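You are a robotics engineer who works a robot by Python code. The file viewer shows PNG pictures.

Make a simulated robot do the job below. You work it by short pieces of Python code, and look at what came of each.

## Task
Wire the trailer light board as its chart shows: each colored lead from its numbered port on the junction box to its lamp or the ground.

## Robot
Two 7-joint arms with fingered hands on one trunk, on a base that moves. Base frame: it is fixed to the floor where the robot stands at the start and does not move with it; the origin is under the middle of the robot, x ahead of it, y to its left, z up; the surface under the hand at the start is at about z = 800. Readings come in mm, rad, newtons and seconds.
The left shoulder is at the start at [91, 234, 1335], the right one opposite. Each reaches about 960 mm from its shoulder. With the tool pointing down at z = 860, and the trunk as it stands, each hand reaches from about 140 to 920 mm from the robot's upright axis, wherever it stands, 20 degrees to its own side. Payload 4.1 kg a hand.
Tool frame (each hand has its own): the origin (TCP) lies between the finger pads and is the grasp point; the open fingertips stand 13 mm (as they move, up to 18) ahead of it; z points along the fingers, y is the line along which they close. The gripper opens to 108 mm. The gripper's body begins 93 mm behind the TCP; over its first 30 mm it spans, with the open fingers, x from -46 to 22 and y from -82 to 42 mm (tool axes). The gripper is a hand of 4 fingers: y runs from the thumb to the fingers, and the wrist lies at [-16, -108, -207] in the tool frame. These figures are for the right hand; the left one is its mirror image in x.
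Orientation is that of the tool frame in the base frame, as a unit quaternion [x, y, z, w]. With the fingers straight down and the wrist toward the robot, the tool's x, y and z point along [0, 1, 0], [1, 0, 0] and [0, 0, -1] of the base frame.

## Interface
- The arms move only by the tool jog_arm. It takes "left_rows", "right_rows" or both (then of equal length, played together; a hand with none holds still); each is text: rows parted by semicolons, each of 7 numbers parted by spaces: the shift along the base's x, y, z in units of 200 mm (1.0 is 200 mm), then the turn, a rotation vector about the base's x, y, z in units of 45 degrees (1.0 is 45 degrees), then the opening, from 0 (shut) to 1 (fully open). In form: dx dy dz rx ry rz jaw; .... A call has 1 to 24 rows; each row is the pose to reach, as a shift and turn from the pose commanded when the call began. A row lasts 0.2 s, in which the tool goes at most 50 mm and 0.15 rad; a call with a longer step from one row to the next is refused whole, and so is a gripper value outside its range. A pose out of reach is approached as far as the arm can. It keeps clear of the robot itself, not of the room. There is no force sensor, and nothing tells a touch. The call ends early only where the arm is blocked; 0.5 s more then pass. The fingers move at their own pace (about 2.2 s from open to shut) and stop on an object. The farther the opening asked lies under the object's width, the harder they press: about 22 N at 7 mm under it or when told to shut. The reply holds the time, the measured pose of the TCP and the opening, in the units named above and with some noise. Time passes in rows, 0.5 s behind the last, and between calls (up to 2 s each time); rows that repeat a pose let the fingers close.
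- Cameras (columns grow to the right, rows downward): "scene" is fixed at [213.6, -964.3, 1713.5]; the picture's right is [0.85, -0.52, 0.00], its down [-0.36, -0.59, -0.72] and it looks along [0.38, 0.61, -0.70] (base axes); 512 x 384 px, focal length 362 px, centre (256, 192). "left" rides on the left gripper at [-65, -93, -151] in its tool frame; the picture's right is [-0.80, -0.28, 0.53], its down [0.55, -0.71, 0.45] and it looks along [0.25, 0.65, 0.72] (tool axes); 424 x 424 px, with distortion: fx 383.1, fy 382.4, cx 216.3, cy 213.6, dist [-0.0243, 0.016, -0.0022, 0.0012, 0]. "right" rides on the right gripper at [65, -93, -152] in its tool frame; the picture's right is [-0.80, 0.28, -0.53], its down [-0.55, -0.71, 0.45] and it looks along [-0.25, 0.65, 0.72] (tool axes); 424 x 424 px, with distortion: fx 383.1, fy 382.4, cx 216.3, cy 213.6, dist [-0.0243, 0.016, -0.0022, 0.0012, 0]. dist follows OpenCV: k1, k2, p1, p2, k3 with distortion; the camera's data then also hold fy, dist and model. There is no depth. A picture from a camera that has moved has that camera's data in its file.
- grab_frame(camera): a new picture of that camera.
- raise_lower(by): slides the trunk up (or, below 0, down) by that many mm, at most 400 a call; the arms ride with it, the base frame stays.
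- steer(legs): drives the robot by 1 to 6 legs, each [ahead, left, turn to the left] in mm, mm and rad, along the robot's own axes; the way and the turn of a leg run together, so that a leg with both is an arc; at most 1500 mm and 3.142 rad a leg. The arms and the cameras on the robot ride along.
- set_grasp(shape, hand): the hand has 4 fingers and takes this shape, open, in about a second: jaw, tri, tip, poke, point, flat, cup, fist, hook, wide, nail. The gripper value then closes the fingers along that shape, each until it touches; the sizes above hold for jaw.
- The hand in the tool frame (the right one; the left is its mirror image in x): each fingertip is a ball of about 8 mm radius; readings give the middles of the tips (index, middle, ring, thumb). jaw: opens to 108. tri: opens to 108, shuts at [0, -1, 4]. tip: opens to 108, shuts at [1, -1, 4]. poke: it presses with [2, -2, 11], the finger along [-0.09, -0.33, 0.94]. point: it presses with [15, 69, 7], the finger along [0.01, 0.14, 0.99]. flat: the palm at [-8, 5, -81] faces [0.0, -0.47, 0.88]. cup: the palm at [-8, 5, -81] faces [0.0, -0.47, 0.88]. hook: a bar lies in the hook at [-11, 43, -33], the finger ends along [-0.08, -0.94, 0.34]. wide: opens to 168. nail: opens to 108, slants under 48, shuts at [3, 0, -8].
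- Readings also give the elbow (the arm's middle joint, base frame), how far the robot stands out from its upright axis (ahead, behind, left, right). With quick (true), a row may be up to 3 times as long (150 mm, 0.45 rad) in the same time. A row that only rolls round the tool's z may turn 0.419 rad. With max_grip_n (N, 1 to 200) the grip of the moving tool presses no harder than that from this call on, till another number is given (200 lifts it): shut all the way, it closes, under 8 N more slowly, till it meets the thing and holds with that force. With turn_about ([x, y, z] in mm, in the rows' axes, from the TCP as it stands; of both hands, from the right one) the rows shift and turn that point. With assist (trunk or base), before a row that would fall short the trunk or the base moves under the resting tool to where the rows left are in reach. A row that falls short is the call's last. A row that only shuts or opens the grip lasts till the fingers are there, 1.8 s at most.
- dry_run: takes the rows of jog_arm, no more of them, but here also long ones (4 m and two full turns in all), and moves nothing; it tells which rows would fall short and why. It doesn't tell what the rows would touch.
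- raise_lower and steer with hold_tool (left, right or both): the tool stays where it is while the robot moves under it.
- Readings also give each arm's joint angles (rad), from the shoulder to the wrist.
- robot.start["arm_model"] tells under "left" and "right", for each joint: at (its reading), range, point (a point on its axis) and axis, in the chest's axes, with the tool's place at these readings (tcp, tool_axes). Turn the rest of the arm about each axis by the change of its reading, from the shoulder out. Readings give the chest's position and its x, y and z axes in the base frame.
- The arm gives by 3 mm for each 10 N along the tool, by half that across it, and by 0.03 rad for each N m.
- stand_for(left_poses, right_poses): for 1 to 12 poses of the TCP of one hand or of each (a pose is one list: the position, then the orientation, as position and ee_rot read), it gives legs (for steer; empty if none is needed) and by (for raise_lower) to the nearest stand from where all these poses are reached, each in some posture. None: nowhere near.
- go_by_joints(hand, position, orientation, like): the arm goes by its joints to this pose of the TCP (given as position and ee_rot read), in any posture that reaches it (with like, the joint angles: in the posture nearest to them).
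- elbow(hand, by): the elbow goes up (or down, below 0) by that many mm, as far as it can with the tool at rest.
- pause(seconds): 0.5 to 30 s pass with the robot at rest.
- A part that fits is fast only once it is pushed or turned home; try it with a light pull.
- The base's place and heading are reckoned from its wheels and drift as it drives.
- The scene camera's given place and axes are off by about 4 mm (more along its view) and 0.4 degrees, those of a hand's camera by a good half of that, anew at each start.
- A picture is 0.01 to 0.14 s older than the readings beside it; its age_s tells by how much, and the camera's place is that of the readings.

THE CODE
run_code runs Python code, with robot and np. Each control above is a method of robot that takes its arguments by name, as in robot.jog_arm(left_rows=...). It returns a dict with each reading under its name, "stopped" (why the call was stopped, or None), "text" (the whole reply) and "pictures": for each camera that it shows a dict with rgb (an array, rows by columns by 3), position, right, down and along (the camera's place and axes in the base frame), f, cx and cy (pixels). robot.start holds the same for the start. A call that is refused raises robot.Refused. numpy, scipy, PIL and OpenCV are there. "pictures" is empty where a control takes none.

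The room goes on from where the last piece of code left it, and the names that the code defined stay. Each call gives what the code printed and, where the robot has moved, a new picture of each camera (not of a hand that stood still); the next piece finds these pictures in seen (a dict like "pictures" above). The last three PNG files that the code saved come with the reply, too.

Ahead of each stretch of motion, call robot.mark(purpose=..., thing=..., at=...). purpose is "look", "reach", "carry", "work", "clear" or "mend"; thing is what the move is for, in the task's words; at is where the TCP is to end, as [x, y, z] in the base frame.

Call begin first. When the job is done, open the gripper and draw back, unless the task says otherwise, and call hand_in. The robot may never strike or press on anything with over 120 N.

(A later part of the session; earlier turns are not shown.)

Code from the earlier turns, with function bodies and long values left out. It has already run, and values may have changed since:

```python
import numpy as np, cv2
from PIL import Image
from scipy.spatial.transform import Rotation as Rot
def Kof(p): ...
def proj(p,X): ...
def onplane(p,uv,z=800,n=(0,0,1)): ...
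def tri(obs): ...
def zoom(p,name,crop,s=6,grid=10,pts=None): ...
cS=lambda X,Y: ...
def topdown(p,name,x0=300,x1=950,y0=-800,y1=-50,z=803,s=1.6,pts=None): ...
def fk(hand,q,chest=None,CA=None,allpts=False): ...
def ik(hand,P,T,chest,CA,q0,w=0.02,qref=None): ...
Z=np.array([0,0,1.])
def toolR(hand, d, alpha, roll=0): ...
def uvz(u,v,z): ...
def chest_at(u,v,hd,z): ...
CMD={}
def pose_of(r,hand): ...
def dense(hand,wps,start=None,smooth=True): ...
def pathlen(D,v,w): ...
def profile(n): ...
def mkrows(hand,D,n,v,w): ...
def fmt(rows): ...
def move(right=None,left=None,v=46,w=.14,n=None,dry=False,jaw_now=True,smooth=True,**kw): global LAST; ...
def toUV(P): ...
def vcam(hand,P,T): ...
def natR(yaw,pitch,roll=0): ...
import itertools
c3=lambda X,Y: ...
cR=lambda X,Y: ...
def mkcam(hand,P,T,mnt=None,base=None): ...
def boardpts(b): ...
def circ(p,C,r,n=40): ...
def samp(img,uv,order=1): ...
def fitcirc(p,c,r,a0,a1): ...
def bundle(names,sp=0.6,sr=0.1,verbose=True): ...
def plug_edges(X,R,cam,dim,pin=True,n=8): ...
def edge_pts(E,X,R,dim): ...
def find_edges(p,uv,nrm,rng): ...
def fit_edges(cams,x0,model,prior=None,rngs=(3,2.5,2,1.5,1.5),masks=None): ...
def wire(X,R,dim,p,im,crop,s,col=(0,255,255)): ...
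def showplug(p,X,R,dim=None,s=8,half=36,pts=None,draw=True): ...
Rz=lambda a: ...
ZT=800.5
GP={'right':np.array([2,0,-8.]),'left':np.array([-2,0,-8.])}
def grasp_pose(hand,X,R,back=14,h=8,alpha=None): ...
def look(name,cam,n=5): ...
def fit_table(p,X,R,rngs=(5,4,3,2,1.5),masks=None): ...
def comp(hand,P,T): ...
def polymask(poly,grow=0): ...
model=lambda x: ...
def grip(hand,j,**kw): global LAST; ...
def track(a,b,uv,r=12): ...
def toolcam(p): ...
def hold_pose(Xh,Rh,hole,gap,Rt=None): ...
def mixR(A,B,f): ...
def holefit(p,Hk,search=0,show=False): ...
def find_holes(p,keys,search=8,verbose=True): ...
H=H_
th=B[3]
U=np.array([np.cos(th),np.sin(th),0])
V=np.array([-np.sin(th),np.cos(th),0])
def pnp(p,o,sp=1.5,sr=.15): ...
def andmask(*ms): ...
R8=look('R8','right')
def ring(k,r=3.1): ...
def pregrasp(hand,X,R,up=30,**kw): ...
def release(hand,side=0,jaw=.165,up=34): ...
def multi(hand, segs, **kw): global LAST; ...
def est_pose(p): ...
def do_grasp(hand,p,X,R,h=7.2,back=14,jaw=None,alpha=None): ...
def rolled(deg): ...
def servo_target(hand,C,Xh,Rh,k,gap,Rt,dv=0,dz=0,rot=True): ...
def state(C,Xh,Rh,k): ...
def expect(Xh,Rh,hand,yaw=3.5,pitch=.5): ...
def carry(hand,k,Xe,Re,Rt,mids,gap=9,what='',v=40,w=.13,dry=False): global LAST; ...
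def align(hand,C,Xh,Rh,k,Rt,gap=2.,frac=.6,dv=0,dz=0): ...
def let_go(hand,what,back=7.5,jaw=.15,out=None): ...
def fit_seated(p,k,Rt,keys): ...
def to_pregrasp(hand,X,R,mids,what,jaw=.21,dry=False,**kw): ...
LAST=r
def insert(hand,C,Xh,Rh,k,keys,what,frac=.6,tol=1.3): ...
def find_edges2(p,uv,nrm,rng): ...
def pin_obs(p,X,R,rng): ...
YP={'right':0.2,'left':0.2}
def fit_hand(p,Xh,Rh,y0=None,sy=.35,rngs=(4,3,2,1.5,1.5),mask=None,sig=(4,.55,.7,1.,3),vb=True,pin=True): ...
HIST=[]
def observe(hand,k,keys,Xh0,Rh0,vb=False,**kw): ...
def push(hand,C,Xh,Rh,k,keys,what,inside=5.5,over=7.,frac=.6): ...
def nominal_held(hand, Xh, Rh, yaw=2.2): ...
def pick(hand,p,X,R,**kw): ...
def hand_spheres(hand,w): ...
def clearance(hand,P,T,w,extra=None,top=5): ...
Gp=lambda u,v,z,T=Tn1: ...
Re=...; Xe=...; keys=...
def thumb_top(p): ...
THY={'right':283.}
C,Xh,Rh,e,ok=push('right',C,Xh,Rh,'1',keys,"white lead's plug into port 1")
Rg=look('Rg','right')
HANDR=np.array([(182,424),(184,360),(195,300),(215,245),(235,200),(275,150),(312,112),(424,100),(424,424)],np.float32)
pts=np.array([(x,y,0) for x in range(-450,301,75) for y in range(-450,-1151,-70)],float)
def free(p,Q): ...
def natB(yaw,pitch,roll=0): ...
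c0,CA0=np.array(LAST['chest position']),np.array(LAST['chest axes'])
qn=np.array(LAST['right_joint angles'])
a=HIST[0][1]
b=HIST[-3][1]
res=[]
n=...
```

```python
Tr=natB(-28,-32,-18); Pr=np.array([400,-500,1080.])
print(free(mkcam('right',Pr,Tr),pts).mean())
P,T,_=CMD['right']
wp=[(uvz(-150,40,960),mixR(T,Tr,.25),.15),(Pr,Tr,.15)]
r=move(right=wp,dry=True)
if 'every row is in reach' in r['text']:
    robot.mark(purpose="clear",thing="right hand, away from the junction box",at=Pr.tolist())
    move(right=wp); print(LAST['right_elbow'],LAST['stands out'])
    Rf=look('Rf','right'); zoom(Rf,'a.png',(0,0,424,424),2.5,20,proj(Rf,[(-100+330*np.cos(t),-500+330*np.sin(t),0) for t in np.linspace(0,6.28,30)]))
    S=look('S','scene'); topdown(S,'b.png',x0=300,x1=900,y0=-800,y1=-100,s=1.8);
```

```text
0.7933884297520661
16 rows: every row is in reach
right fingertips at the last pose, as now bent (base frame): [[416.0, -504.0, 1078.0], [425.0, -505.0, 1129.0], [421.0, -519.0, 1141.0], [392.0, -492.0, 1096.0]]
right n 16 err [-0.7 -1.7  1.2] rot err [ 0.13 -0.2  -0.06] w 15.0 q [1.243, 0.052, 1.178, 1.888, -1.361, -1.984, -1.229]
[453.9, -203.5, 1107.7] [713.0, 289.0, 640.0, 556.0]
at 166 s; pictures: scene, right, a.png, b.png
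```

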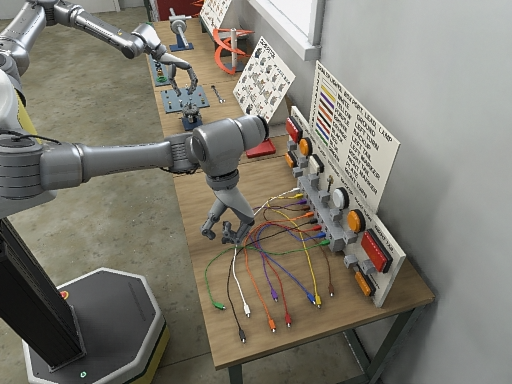

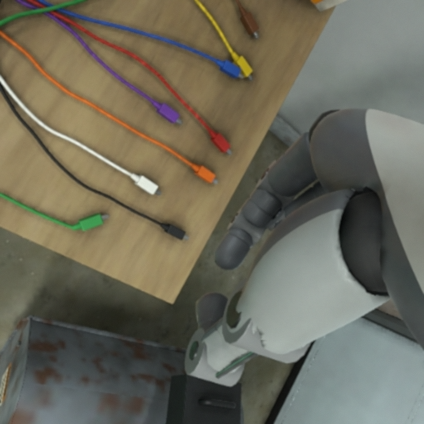

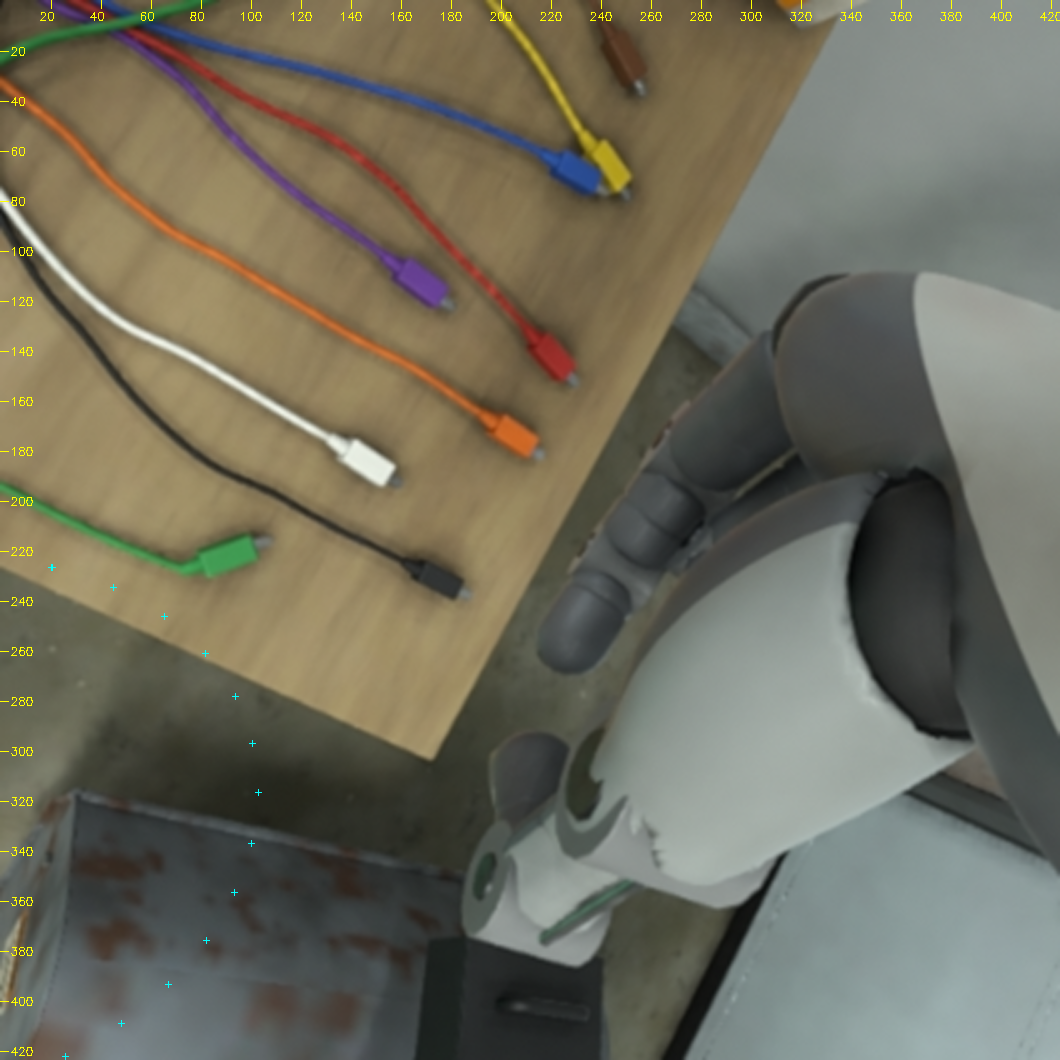

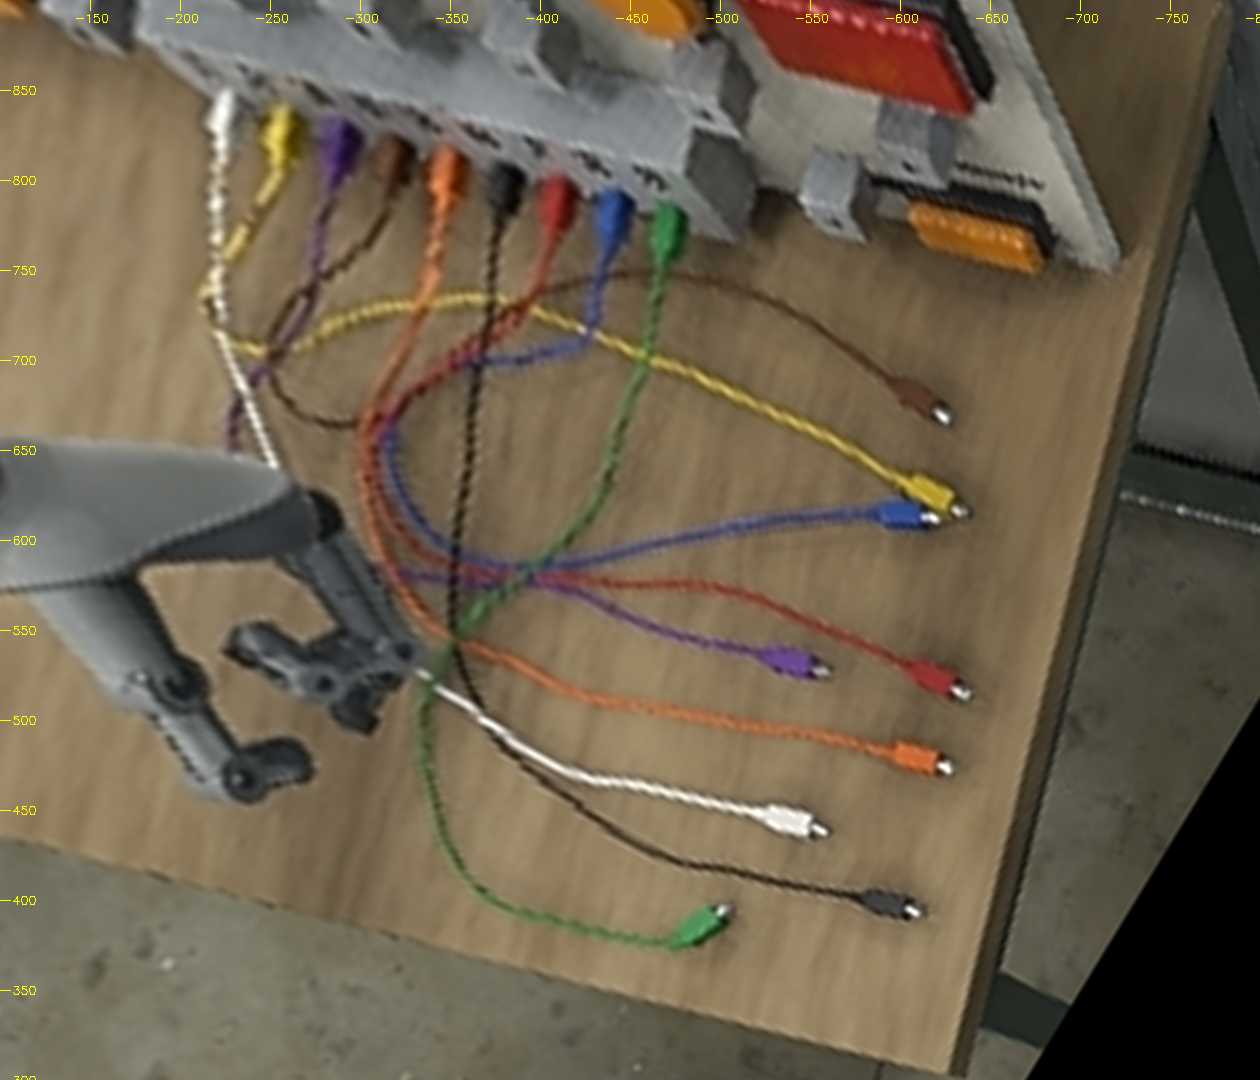

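```python
print(Rf['position'],'nadir',proj(Rf,Rf['position']*[1,1,0]))
for nm,uv in dict(corner=(31,317),edge_r=(185,350),left=(0,345),rim_b=(15,424),case_tl=(171,375),case_tr=(240,385),case_bl=(165,424),door=(265,424),door2=(310,345)).items():
    print(nm,[onplane(Rf,uv,z)[0][:2].round().tolist() for z in (0,300,600,850)])
g=[(x,y,0) for x in range(-600,601,200) for y in range(-200,-1801,-200)]
im=zoom(Rf,None,(0,230,330,424),4,20,proj(Rf,g)); im=np.clip(im.astype(float)*1.5,0,255).astype(np.uint8)
for q,uv in zip(g,proj(Rf,g)):
    if 0<uv[0]<330 and 230<uv[1]<424: cv2.putText(im,'%d,%d'%q[:2],(int(uv[0]*4)+4,int((uv[1]-230)*4)),0,.4,(0,255,255),1)
Image.fromarray(im).save('a.png')
zoom(S,'b.png',(0,200,260,384),5,20,proj(S,[(x,y,0) for x in range(-400,601,200) for y in range(200,-801,-200)]))
```

```text
[ 435.51 -397.83 1237.13] nadir [[  0.69 148.03]]
corner [[-38.0, -599.0], [77.0, -550.0], [192.0, -501.0], [287.0, -461.0]]
edge_r [[-109.0, -1168.0], [23.0, -981.0], [155.0, -795.0], [265.0, -639.0]]
left [[-134.0, -536.0], [4.0, -502.0], [142.0, -469.0], [257.0, -441.0]]
rim_b [[-389.0, -640.0], [-189.0, -581.0], [11.0, -522.0], [178.0, -474.0]]
case_tl [[-211.0, -1140.0], [-54.0, -960.0], [102.0, -780.0], [233.0, -630.0]]
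case_tr [[-248.0, -1482.0], [-82.0, -1219.0], [84.0, -956.0], [222.0, -737.0]]
case_bl [[-410.0, -1176.0], [-205.0, -987.0], [-0.0, -798.0], [171.0, -641.0]]
door [[-434.0, -1691.0], [-223.0, -1378.0], [-12.0, -1064.0], [163.0, -803.0]]
door2 [[-46.0, -1825.0], [71.0, -1479.0], [187.0, -1133.0], [285.0, -845.0]]
at 166 s; pictures: a.png, b.png
```

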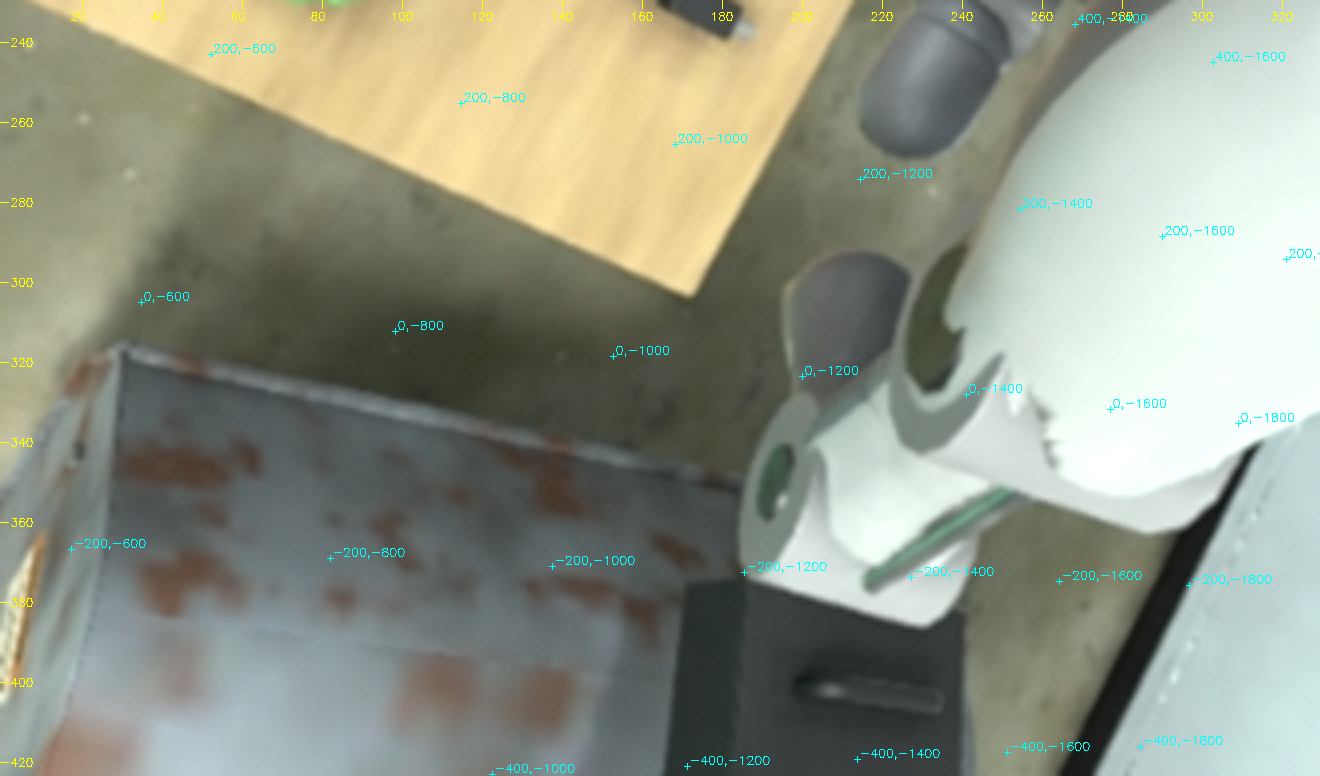

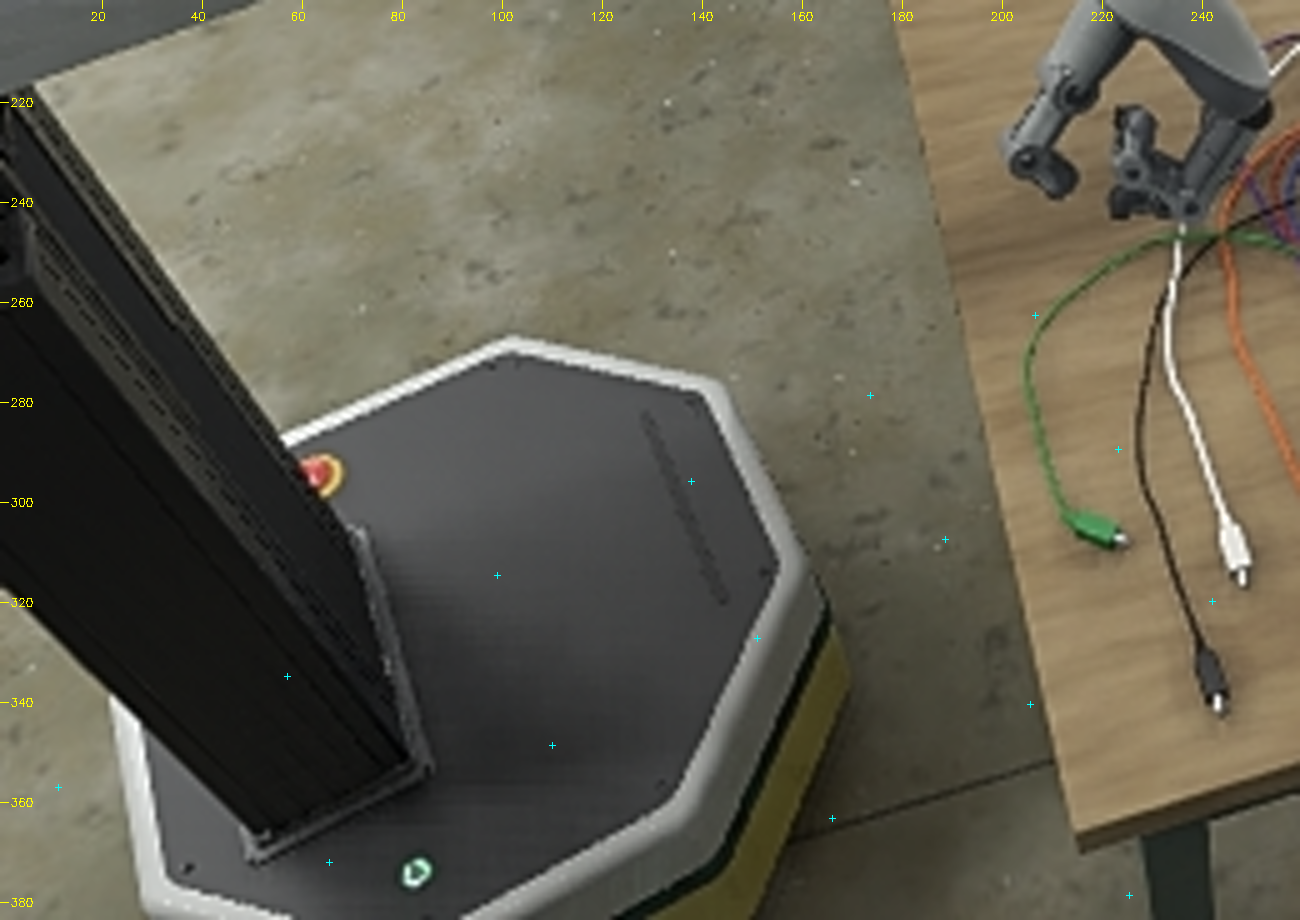

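```python
c25=lambda X,Y:(X/2.5-.5,Y/2.5-.5)
initR={'brown':((637,82),(612,42)),'yellow':((622,184),(601,149)),'blue':((596,182),(557,163)),'purple':((441,297),(401,268)),'red':((567,372),(537,340)),'orange':((534,447),(497,424)),'white':((390,476),(347,450)),'black':((458,589),(418,568)),'green':((254,546),(203,563))}
PR={}; ims=[]
for nm,(a_,b_) in initR.items():
    X0=onplane(Rf,c25(*a_),ZT+7)[0]; X1=onplane(Rf,c25(*b_),ZT+7)[0]; d=X0-X1
    X,R=fit_table(Rf,X0,Rz(np.arctan2(d[1],d[0])),rngs=(2.5,2,1.5,1.5)); PR[nm]=(X,R); print(nm,toUV(X),'yaw to board %.1f'%np.degrees(np.arctan2(R[1,0],R[0,0])-th))
    ims.append(showplug(Rf,X,R,None,7,20))
Image.fromarray(np.vstack([np.hstack(ims[:5]),np.hstack(ims[5:]+[ims[0]*0])])).save('a.png')
DEST=dict(white='GND',yellow='LTurn',purple='BK',brown='LTail',orange='LM',black='RTail',red='RM',blue='PL',green='RTurn')
def ins_pose(k,roll,gap=-16):
    T=toolR('left',U,35,roll); return H[k]-(gap+9.8+14)*U+3*Z-T@GP['left'],T
def chestB(x,y,hd,z):
    a=np.radians(hd); return np.array([x+5*np.cos(a),y+5*np.sin(a),z]),np.array([[np.cos(a),np.sin(a),0],[-np.sin(a),np.cos(a),0],[0,0,1]])
def evalstand(x,y,hd,z,vb=False):
    c,CA=chestB(x,y,hd,z); worst=[]
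    poses=[('pick '+n,*grasp_pose('left',*PR[n])) for n in ('brown','yellow','red','black','green')]+[(k,*ins_pose(k,r_)) for k,r_ in (('RTail',25),('RM',15),('RTurn',20),('GND',10),('LM',0),('LTail',0))]
    for nm,P,T in poses:
        q=ik('left',P,T,c,CA,np.array([.6,.4,-.5,1.3,0,-1.2,1.8])); el=toUV(fk('left',q[0],c,CA,True)[2][3])
        worst.append(q[3]-q[1]/50)
        if vb: print('  ',nm,q[0],'%.1f %.2f'%(q[1],q[3]),el.round())
    return np.round(worst,2)
for x,y,hd,z in [(0,0,-60,1250),(50,-100,-45,1250),(50,-100,-60,1250),(50,-100,-75,1250),(100,-100,-60,1250),(100,-150,-50,1250),(100,-150,-60,1320),(120,-60,-65,1280)]:
    print(x,y,hd,z,toUV([x,y,0])[:2].round(),evalstand(x,y,hd,z))
```

```text
brown [ -57.84 -266.21  805.7 ] yaw to board -108.0
yellow [-106.63 -287.85  805.7 ] yaw to board -101.9
blue [-115.93 -274.76  805.7 ] yaw to board -78.2
purple [-212.71 -235.18  805.7 ] yaw to board -89.2
red [-203.86 -313.03  805.7 ] yaw to board -100.2
orange [-246.61 -315.72  805.7 ] yaw to board -88.8
white [-298.02 -256.64  805.7 ] yaw to board -91.0
black [-328.55 -318.41  805.7 ] yaw to board -88.2
green [-357.2  -218.37  805.7 ] yaw to board -41.2
0 0 -60 1250 [-863.  178.] [ 0.73  0.78  0.7   0.56  0.21 -0.96 -0.85 -0.08  0.41  0.55  0.51]
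50 -100 -45 1250 [-790.   93.] [ 0.77  0.7   0.62  0.45  0.13 -0.37 -0.28  0.23  0.26  0.4   0.43]
50 -100 -60 1250 [-790.   93.] [0.94 0.83 0.73 0.52 0.18 0.27 0.3  0.25 0.31 0.49 0.46]
50 -100 -75 1250 [-790.   93.] [0.94 0.84 0.71 0.56 0.21 0.34 0.36 0.39 0.42 0.45 0.4 ]
100 -100 -60 1250 [-742.  106.] [0.9  0.79 0.69 0.47 0.13 0.21 0.24 0.21 0.24 0.4  0.41]
100 -150 -50 1250 [-729.   57.] [0.87 0.77 0.67 0.45 0.13 0.16 0.19 0.19 0.23 0.4  0.44]
100 -150 -60 1320 [-729.   57.] [0.88 0.77 0.68 0.5  0.2  0.2  0.26 0.24 0.28 0.47 0.47]
120 -60 -65 1280 [-732.  149.] [0.86 0.75 0.66 0.46 0.12 0.19 0.2  0.22 0.24 0.37 0.41]
at 166 s; pictures: a.png
```

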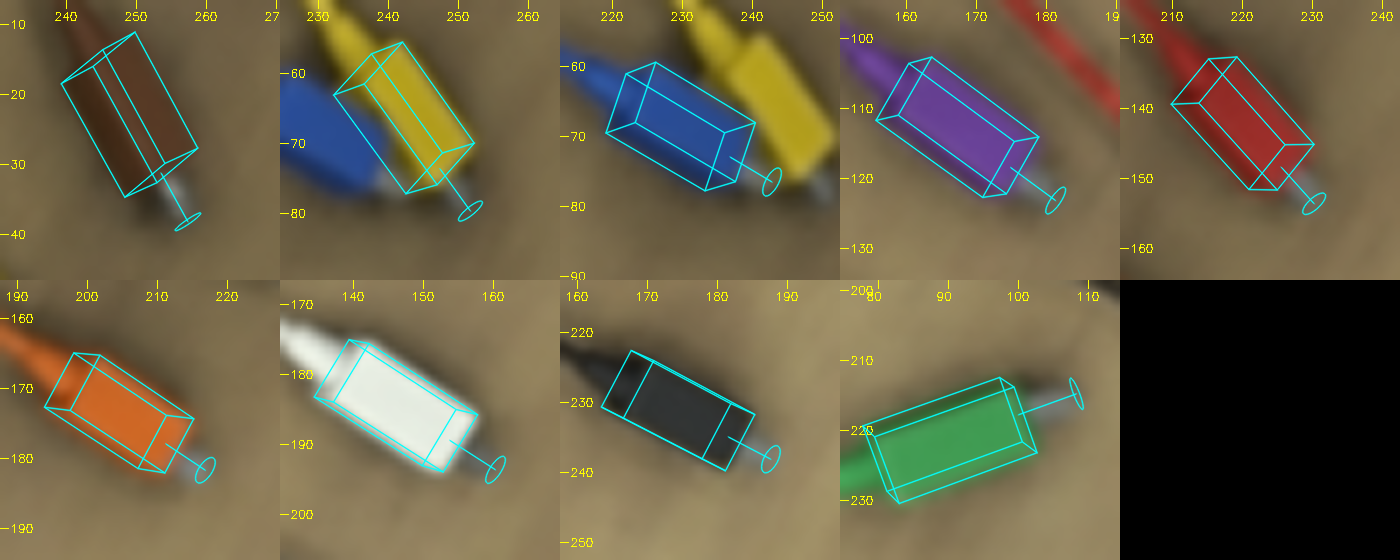

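```python
for s_ in [(40,-100,-75,1260),(40,-100,-75,1320),(30,-110,-85,1290)]:
    print(s_); evalstand(*s_,vb=True)
print(LAST['text'])
```

```text
(40, -100, -75, 1260)
   pick brown [ 0.15  0.63 -0.12  1.53  0.41 -0.78  1.16] 0.0 0.98 [-320.  176.  956.]
   pick yellow [ 0.13  0.5  -0.14  1.63  0.14 -0.9   1.36] 0.0 0.89 [-360.  161.  928.]
   pick red [ 0.1   0.49 -0.38  1.77 -0.1  -1.02  1.69] 0.0 0.74 [-373.  170.  922.]
   pick black [ 0.06  0.29 -0.59  1.86 -0.48 -1.34  1.98] 0.0 0.65 [-449.  149.  891.]
   pick green [-0.08 -0.17 -0.42  1.74 -1.06 -1.72  2.32] 0.0 0.23 [-622.  106.  884.]
   RTail [ 1.02 -0.04  1.09  0.97 -1.23 -1.37  2.46] 0.0 0.36 [-427. -173. 1068.]
   RM [ 0.83 -0.01  0.96  0.96 -1.21 -1.38  2.47] 0.0 0.39 [-425. -127. 1012.]
   RTurn [ 0.79 -0.01  0.85  1.27 -1.03 -1.54  2.27] 0.0 0.39 [-427. -117. 1002.]
   GND [ 0.58  0.03  0.91  1.57 -1.03 -1.54  1.94] 0.0 0.43 [-429.  -51.  951.]
   LM [ 0.04  0.25  0.71  1.64 -0.65 -1.54  2.06] 0.0 0.47 [-436.  167.  895.]
   LTail [ 0.1   0.27  0.96  1.78 -0.64 -1.55  1.74] 0.0 0.45 [-415.  156.  902.]
(40, -100, -75, 1320)
   pick brown [ 0.17  0.57 -0.15  1.36  0.4  -0.63  1.12] 0.0 0.97 [-333.  162. 1005.]
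   pick yellow [ 0.13  0.55 -0.29  1.45  0.07 -0.7   1.55] 0.0 0.95 [-348.  168.  996.]
   pick red [ 0.1   0.49 -0.45  1.6  -0.18 -0.86  1.81] 0.0 0.90 [-375.  171.  981.]
   pick black [ 0.06  0.33 -0.66  1.7  -0.52 -1.21  2.15] 0.0 0.73 [-440.  156.  953.]
   pick green [-0.09 -0.14 -0.42  1.59 -1.02 -1.63  2.48] 0.0 0.26 [-614.  117.  942.]
   RTail [ 0.97 -0.02  1.11  0.85 -1.25 -1.27  2.56] 0.0 0.38 [-422. -160. 1112.]
   RM [ 0.81  0.01  1.03  0.78 -1.27 -1.26  2.61] 0.0 0.39 [-416. -119. 1068.]
   RTurn [ 0.74 -0.02  0.89  1.17 -1.04 -1.42  2.36] 0.0 0.38 [-434. -107. 1049.]
   GND [ 0.45  0.05  0.79  1.48 -0.92 -1.52  2.12] 0.0 0.45 [-435.   -9.  987.]
   LM [-0.01  0.25  0.64  1.5  -0.63 -1.44  2.22] 0.0 0.56 [-445.  184.  954.]
   LTail [-0.09  0.32  0.74  1.69 -0.51 -1.54  2.04] 0.0 0.47 [-438.  226.  963.]
(30, -110, -85, 1290)
   pick brown [-0.06  0.6   0.15  1.55  0.47 -0.73  1.03] 0.0 0.97 [-345.  156.  975.]
   pick yellow [-0.08  0.53  0.04  1.65  0.16 -0.8   1.36] 0.0 0.86 [-371.  156.  959.]
   pick red [-0.12  0.42 -0.1   1.8  -0.11 -0.92  1.58] 0.0 0.72 [-415.  157.  938.]
   pick black [-0.09  0.49 -0.57  1.91 -0.47 -1.32  2.21] 0.0 0.60 [-401.  154.  944.]
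   pick green [-0.2  -0.13 -0.27  1.81 -1.04 -1.66  2.39] 0.0 0.27 [-626.  111.  913.]
   RTail [ 0.78  0.12  0.95  1.13 -0.96 -1.47  2.42] 0.0 0.52 [-425. -177. 1038.]
   RM [ 0.63  0.13  0.91  1.08 -1.   -1.42  2.45] 0.0 0.53 [-427. -131.  999.]
   RTurn [ 0.63  0.11  0.95  1.37 -0.93 -1.53  2.22] 0.0 0.47 [-432. -134.  999.]
   GND [ 0.34  0.19  0.92  1.62 -0.8  -1.62  2.02] 0.0 0.39 [-424.  -23.  946.]
   LM [-0.16  0.3   0.82  1.6  -0.51 -1.48  2.17] 0.0 0.52 [-444.  177.  932.]
   LTail [-0.17  0.33  1.03  1.74 -0.45 -1.52  1.91] 0.0 0.48 [-434.  189.  939.]
clock: 165.6
left_position: [644.4, 251.4, 1020.3]
left_ee_rot: [0.77, 0.599, -0.173, 0.132]
left_width: 26.7
left_shape: jaw
left_fingertips: [[-8.0, 20.8, 4.0], [10.1, 20.9, 4.4], [26.9, 20.7, -0.2], [0.7, -22.1, 2.4]]
left_joint angles: [1.428, 1.414, -1.604, 2.03, 1.454, -0.464, 0.904]
left_elbow: [286.8, 556.8, 1304.5]
right_position: [399.3, -501.7, 1081.2]
right_ee_rot: [0.792, 0.526, -0.267, -0.156]
right_width: 15.0
right_shape: nail
right_fingertips: [[2.3, 16.3, -6.5], [-9.3, -4.4, -51.4], [-27.0, -8.1, -60.0], [0.9, -15.8, -8.6]]
right_joint angles: [1.243, 0.052, 1.178, 1.888, -1.361, -1.984, -1.229]
right_elbow: [453.9, -203.5, 1107.7]
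right joints allow a turn about the tool's z of: [3.491, -2.443]
trunk travel left (down, up): [-725.0, 215.0]
robot x, y, heading: [-1.5, -1.8, 0.001]
stands out: [713.0, 289.0, 640.0, 556.0]
chest position: [6.1, 0.4, 1218.6]
chest axes: [[1.0, 0.0, -0.0041], [-0.0001, 1.0, -0.0006], [0.0041, 0.0006, 1.0]]
at 166 s; pictures: none, as the robot has not moved
```

```python
robot.mark(purpose="reach",thing="the leads' free plugs, by turning the base for the left hand",at=grasp_pose('left',*PR['orange'])[0].round().tolist())
r=robot.raise_lower(by=100); LAST=r
r=robot.steer(legs=[[0,0,-0.6]]); LAST=r; print(r['text'])
Rf2=look('Rf2','right'); Lf2=look('Lf2','left')
im=zoom(Rf2,None,(0,0,424,424),3,20); im=np.clip(im.astype(float)*1.3,0,255).astype(np.uint8)
g=[(x,y,0) for x in range(-1200,601,200) for y in range(200,-1801,-200)]
for q,uv in zip(g,proj(Rf2,g)):
    if 0<uv[0]<424 and 0<uv[1]<424: cv2.drawMarker(im,(int(uv[0]*3),int(uv[1]*3)),(0,255,255),0,6); cv2.putText(im,'%d,%d'%q[:2],(int(uv[0]*3)+4,int(uv[1]*3)),0,.36,(0,255,255),1)
Image.fromarray(im).save('a.png')
```

```text
clock: 169.6
left_position: [670.2, -171.4, 1120.5]
left_ee_rot: [0.917, 0.335, -0.205, 0.072]
left_width: 26.7
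left_shape: jaw
left_fingertips: [[-8.0, 20.8, 4.0], [10.1, 20.9, 4.4], [26.9, 20.7, -0.2], [0.7, -22.1, 2.4]]
left_joint angles: [1.433, 1.414, -1.611, 2.03, 1.454, -0.463, 0.906]
left_elbow: [558.4, 285.7, 1405.4]
right_position: [35.0, -637.6, 1180.6]
right_ee_rot: [0.916, 0.256, -0.206, -0.23]
right_width: 15.0
right_shape: nail
right_fingertips: [[2.3, 16.3, -6.5], [-9.3, -4.4, -51.4], [-27.0, -8.1, -60.0], [0.9, -15.8, -8.6]]
right_joint angles: [1.244, 0.051, 1.178, 1.894, -1.365, -1.981, -1.229]
right_elbow: [250.6, -428.7, 1210.3]
trunk travel left (down, up): [-825.0, 115.0]
robot x, y, heading: [2.6, -0.6, -0.623]
stands out: [713.0, 289.0, 641.0, 554.0]
chest position: [4.9, -1.2, 1317.3]
chest axes: [[0.8133, -0.5818, -0.0042], [0.5818, 0.8133, -0.0012], [0.0041, -0.0014, 1.0]]
at 170 s; pictures: scene, right, left, a.png
```

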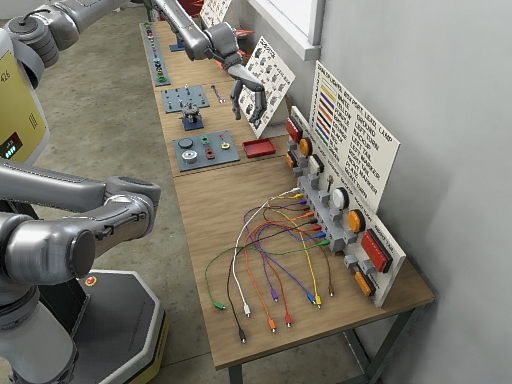

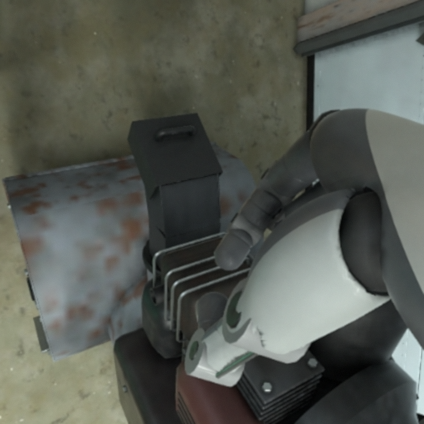

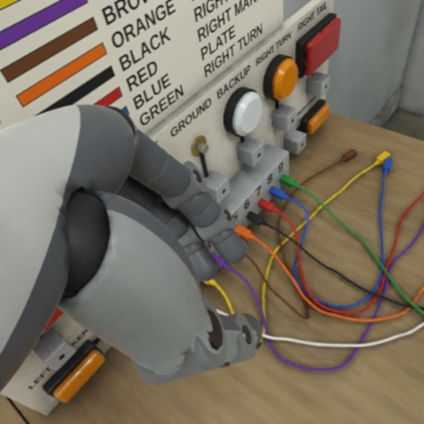

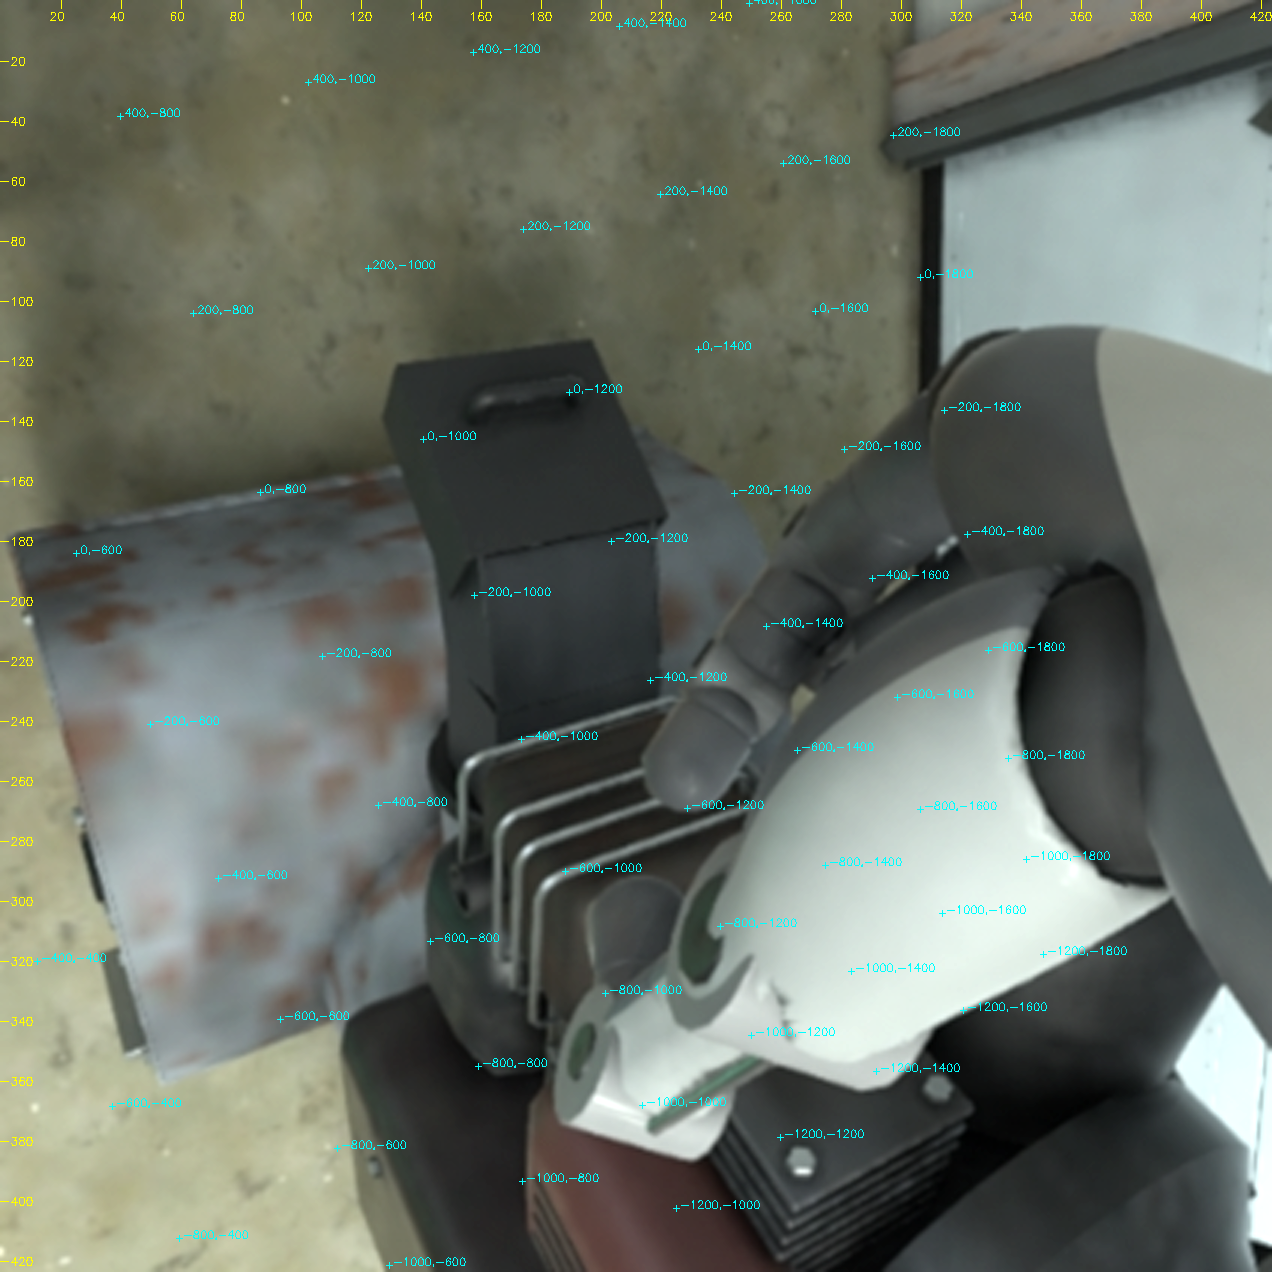

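```python
for nm,ua,ub in (('housing corner',(31,317),(4.5,177.5)),('chute handle l',(200,401),(157,134)),('chute handle r',(234,405),(193,130)),('chute top r',(240,383),(197,113)),('chute top l',(186,375),(132,122))):
    X,er=tri([(Rf,ua),(Rf2,ub)]); print(nm,X.round(),np.array(er).tolist())
for nm,uv in dict(housing_back=(54,360),skid=(36,318),skid2=(42,350),frame=(114,347),frame2=(135,424),engine=(267,386),tank=(330,400),guard=(160,254)).items():
    print(nm,[onplane(Rf2,uv,z)[0][:2].round().tolist() for z in (0,300,500,700,900)])
zoom(Lf2,'a.png',(200,120,424,400),4.5,20)
```

```text
housing corner [  56. -558.  247.] [[-0.4, 0.1], [0.3, -0.3]]
chute handle l [  73. -833.  643.] [[-0.3, 0.1], [0.2, -0.3]]
chute handle r [  63. -911.  645.] [[-2.7, 1.1], [1.9, -2.4]]
chute top r [  88. -949.  602.] [[-1.6, 0.6], [1.1, -1.4]]
chute top l [ 107. -806.  609.] [[-1.1, 0.4], [0.7, -0.9]]
housing_back [[-599.0, -457.0], [-436.0, -484.0], [-328.0, -501.0], [-220.0, -519.0], [-111.0, -536.0]]
skid [[-427.0, -464.0], [-303.0, -489.0], [-220.0, -505.0], [-138.0, -522.0], [-55.0, -538.0]]
skid2 [[-543.0, -438.0], [-393.0, -469.0], [-293.0, -489.0], [-193.0, -509.0], [-93.0, -530.0]]
frame [[-667.0, -655.0], [-489.0, -637.0], [-370.0, -625.0], [-252.0, -613.0], [-133.0, -601.0]]
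frame2 [[-1023.0, -614.0], [-765.0, -605.0], [-593.0, -599.0], [-422.0, -593.0], [-250.0, -587.0]]
engine [[-1260.0, -1224.0], [-949.0, -1078.0], [-742.0, -981.0], [-534.0, -884.0], [-327.0, -787.0]]
tank [[-1609.0, -1571.0], [-1219.0, -1347.0], [-960.0, -1198.0], [-700.0, -1049.0], [-441.0, -900.0]]
guard [[-404.0, -938.0], [-285.0, -856.0], [-206.0, -802.0], [-127.0, -748.0], [-48.0, -693.0]]
at 170 s; pictures: a.png
```

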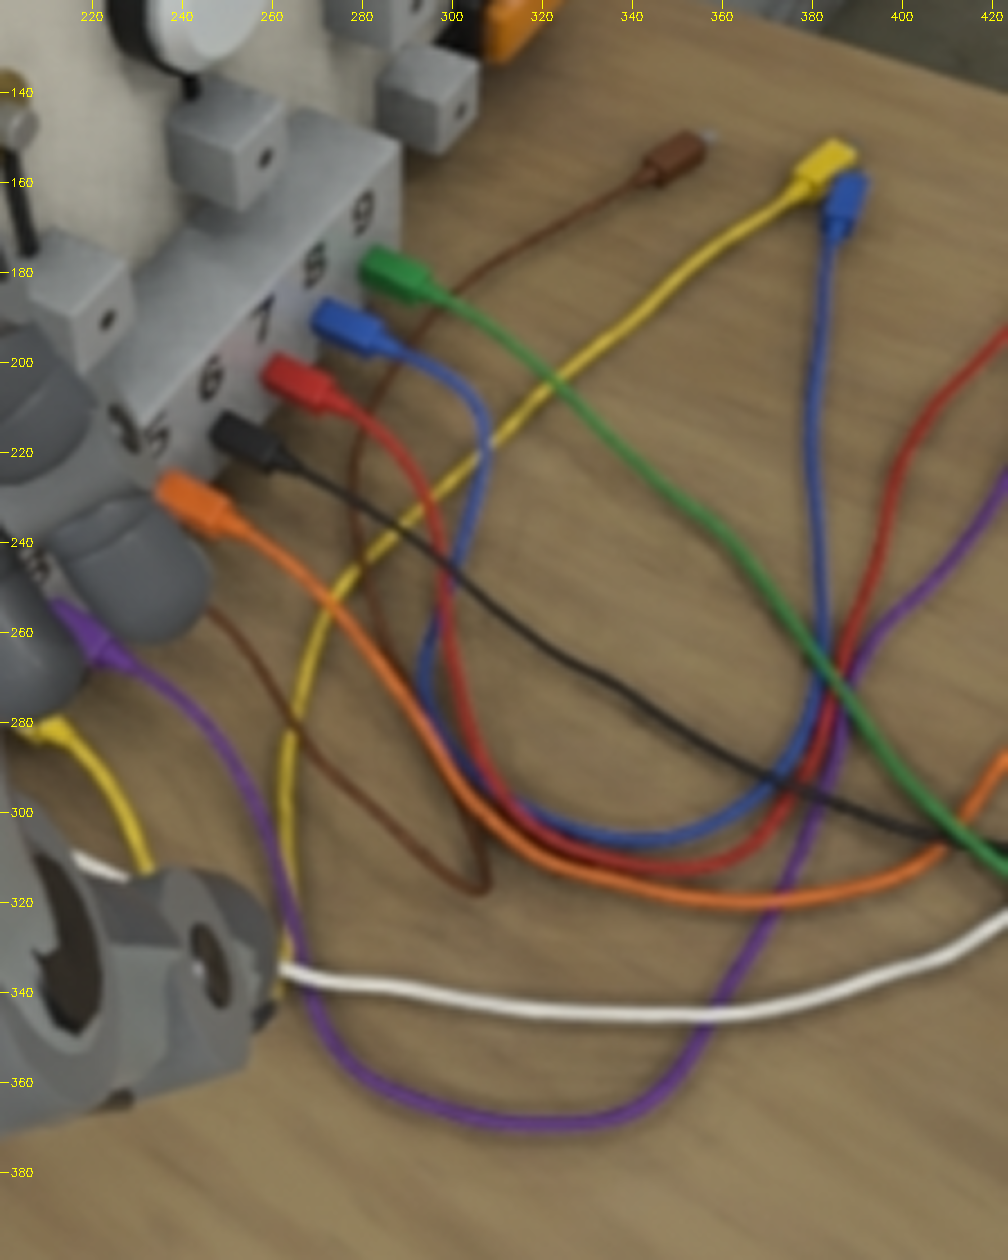

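```python
r=robot.steer(legs=[[110,-32,-0.76]]); LAST=r; print(r['stopped'],r['robot x, y, heading'])
r=robot.set_grasp(shape='nail',hand='left'); LAST=r; print(r['text'])
for h in ('left','right'):
    P,T=pose_of(r,h); CMD[h]=[P,T,1.0 if h=='left' else .15]
c0,CA0=np.array(LAST['chest position']),np.array(LAST['chest axes'])
Tv=toolR('left',-V,20); Pv=uvz(-240,-200,990)
q=ik('left',Pv,Tv,c0,CA0,np.array([.1,.45,-.45,1.7,-.2,-.9,1.7])); print(q,toUV(fk('left',q[0],c0,CA0,True)[2][3]))
pv=mkcam('left',Pv,Tv); print({k:proj(pv,H[k])[0].round().tolist() for k in ('RM','RTail','RTurn','BK')},{k:proj(pv,v_[0])[0].round().tolist() for k,v_ in PR.items()})
Lf3=look('Lf3','left')
```

```text
stopped in leg 1: the robot was blocked (the scanner: something stands in an arm's way); the commanded pose is now the measured one [19.2, -38.2, -0.893]
clock: 176.5
left_position: [619.8, -382.3, 1122.3]
left_ee_rot: [0.954, 0.206, -0.214, 0.044]
left_width: 103.5
left_shape: nail
left_fingertips: [[0.1, 59.3, 4.7], [10.5, -3.9, -48.9], [27.4, -9.2, -54.6], [7.7, -60.3, 1.7]]
left_joint angles: [1.433, 1.414, -1.611, 2.03, 1.454, -0.461, 0.906]
left_elbow: [639.1, 90.2, 1407.7]
right_position: [-118.0, -658.7, 1182.4]
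right_ee_rot: [0.942, 0.13, -0.174, -0.256]
right_width: 15.0
right_shape: nail
right_fingertips: [[2.3, 16.3, -6.5], [-9.3, -4.4, -51.4], [-27.0, -8.1, -60.0], [0.9, -15.8, -8.6]]
right_joint angles: [1.244, 0.051, 1.178, 1.892, -1.365, -1.981, -1.229]
right_elbow: [148.4, -515.6, 1207.3]
trunk travel left (down, up): [-825.0, 115.0]
robot x, y, heading: [19.2, -38.2, -0.893]
stands out: [712.0, 289.0, 640.0, 555.0]
chest position: [25.0, -38.4, 1318.1]
chest axes: [[0.6257, -0.78, -0.0042], [0.78, 0.6257, -0.0007], [0.0032, -0.0029, 1.0]]
(array([ 0.69,  0.35, -0.8 ,  1.77,  0.09, -1.66,  1.71]), np.float64(0.0011241726131113092), np.float64(1.1800180682137708e-06), np.float64(0.34301754974107923)) [-364.71  199.45 1052.23]
{'RM': [193.0, 169.0], 'RTail': [236.0, 98.0], 'RTurn': [146.0, 133.0], 'BK': [67.0, 163.0]} {'brown': [266.0, 208.0], 'yellow': [301.0, 233.0], 'blue': [293.0, 244.0], 'purple': [296.0, 341.0], 'red': [371.0, 302.0], 'orange': [401.0, 344.0], 'white': [368.0, 434.0], 'black': [473.0, 449.0], 'green': [362.0, 552.0]}
at 177 s; pictures: scene, right, left
```

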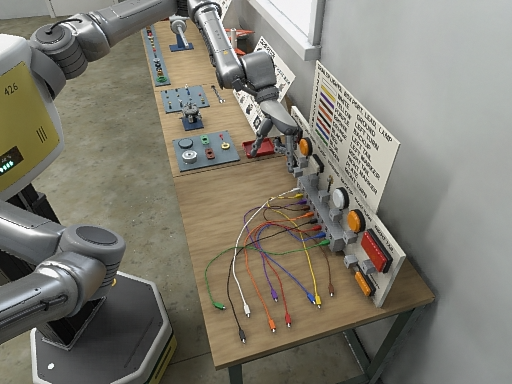

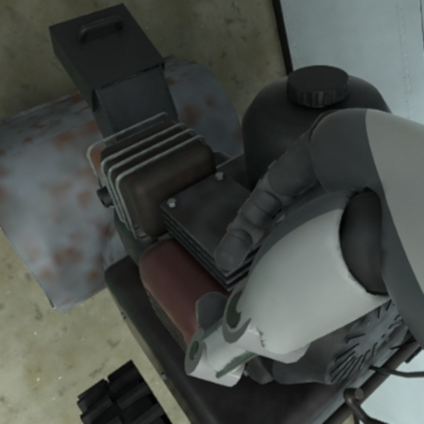

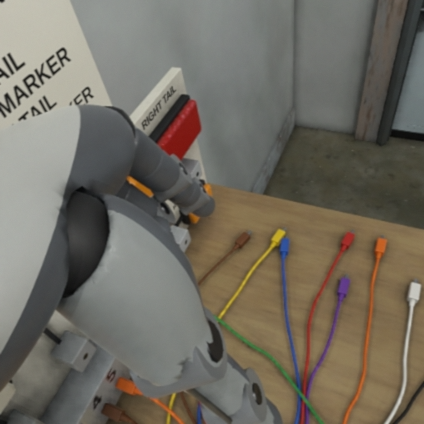

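```python
for h in ('left','right'):
    P,T,pts_,ax=fk(h,LAST[h+'_joint angles'],c0,CA0,True); print(h,[q.round().tolist() for q in pts_[[1,3,4,5,6]]],P.round(),'uv',[toUV(q).round().tolist() for q in pts_[[3,5]]])
Rf3=look('Rf3','right')
for nm,ua,ub in (('bolt1',(267,386),(171,203)),('bolt2',(312,362),(219,177)),('chute handle l',(157,134),(80,35)),('housing back',(54,360),(54,311)),('frame corner',(114,347),(104,274))):
    X,er=tri([(Rf2,ua),(Rf3,ub)]); print(nm,X.round(),np.array(er).tolist())
for nm,uv in dict(cap=(318,82),tube=(352,400),tube2=(410,375),wheel=(110,400)).items():
    print(nm,[onplane(Rf3,uv,z)[0][:2].round().tolist() for z in (300,500,700,900,1100)])
print(Rf3['position'])
im=zoom(Rf3,None,(0,0,424,424),3,20); Image.fromarray(np.clip(255*(im/255.)**.6,0,255).astype(np.uint8)).save('a.png')
```

```text
left [[264.0, 41.0, 1336.0], [638.0, 92.0, 1405.0], [649.0, -13.0, 1370.0], [668.0, -236.0, 1303.0], [665.0, -274.0, 1263.0]] [ 619. -377. 1123.] uv [[-268.0, 425.0, 1405.0], [-158.0, 116.0, 1303.0]]
right [[-102.0, -251.0, 1333.0], [148.0, -515.0, 1208.0], [103.0, -594.0, 1269.0], [-70.0, -659.0, 1412.0], [-82.0, -668.0, 1360.0]] [-120. -654. 1184.] uv [[-592.0, -284.0, 1208.0], [-768.0, -478.0, 1412.0]]
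bolt1 [ -88. -676. 1131.] [[1.3, -1.2], [-1.4, 1.7]]
bolt2 [ -91. -713. 1134.] [[-2.6, 2.1], [2.7, -3.4]]
chute handle l [  72. -838.  626.] [[-0.3, 0.2], [0.2, -0.3]]
housing back [-370. -490.  427.] [[-1.4, 1.7], [1.0, -1.9]]
frame corner [-306. -621.  606.] [[1.1, -1.1], [-0.9, 1.3]]
cap [[-358.0, -1576.0], [-292.0, -1392.0], [-225.0, -1208.0], [-159.0, -1025.0], [-93.0, -841.0]]
tube [[-1641.0, -1099.0], [-1328.0, -1007.0], [-1014.0, -915.0], [-701.0, -823.0], [-387.0, -731.0]]
tube2 [[-1873.0, -1443.0], [-1515.0, -1285.0], [-1157.0, -1127.0], [-799.0, -969.0], [-440.0, -810.0]]
wheel [[-755.0, -411.0], [-612.0, -452.0], [-469.0, -492.0], [-327.0, -533.0], [-184.0, -574.0]]
[ -13.9  -622.04 1338.07]
at 177 s; pictures: a.png
```

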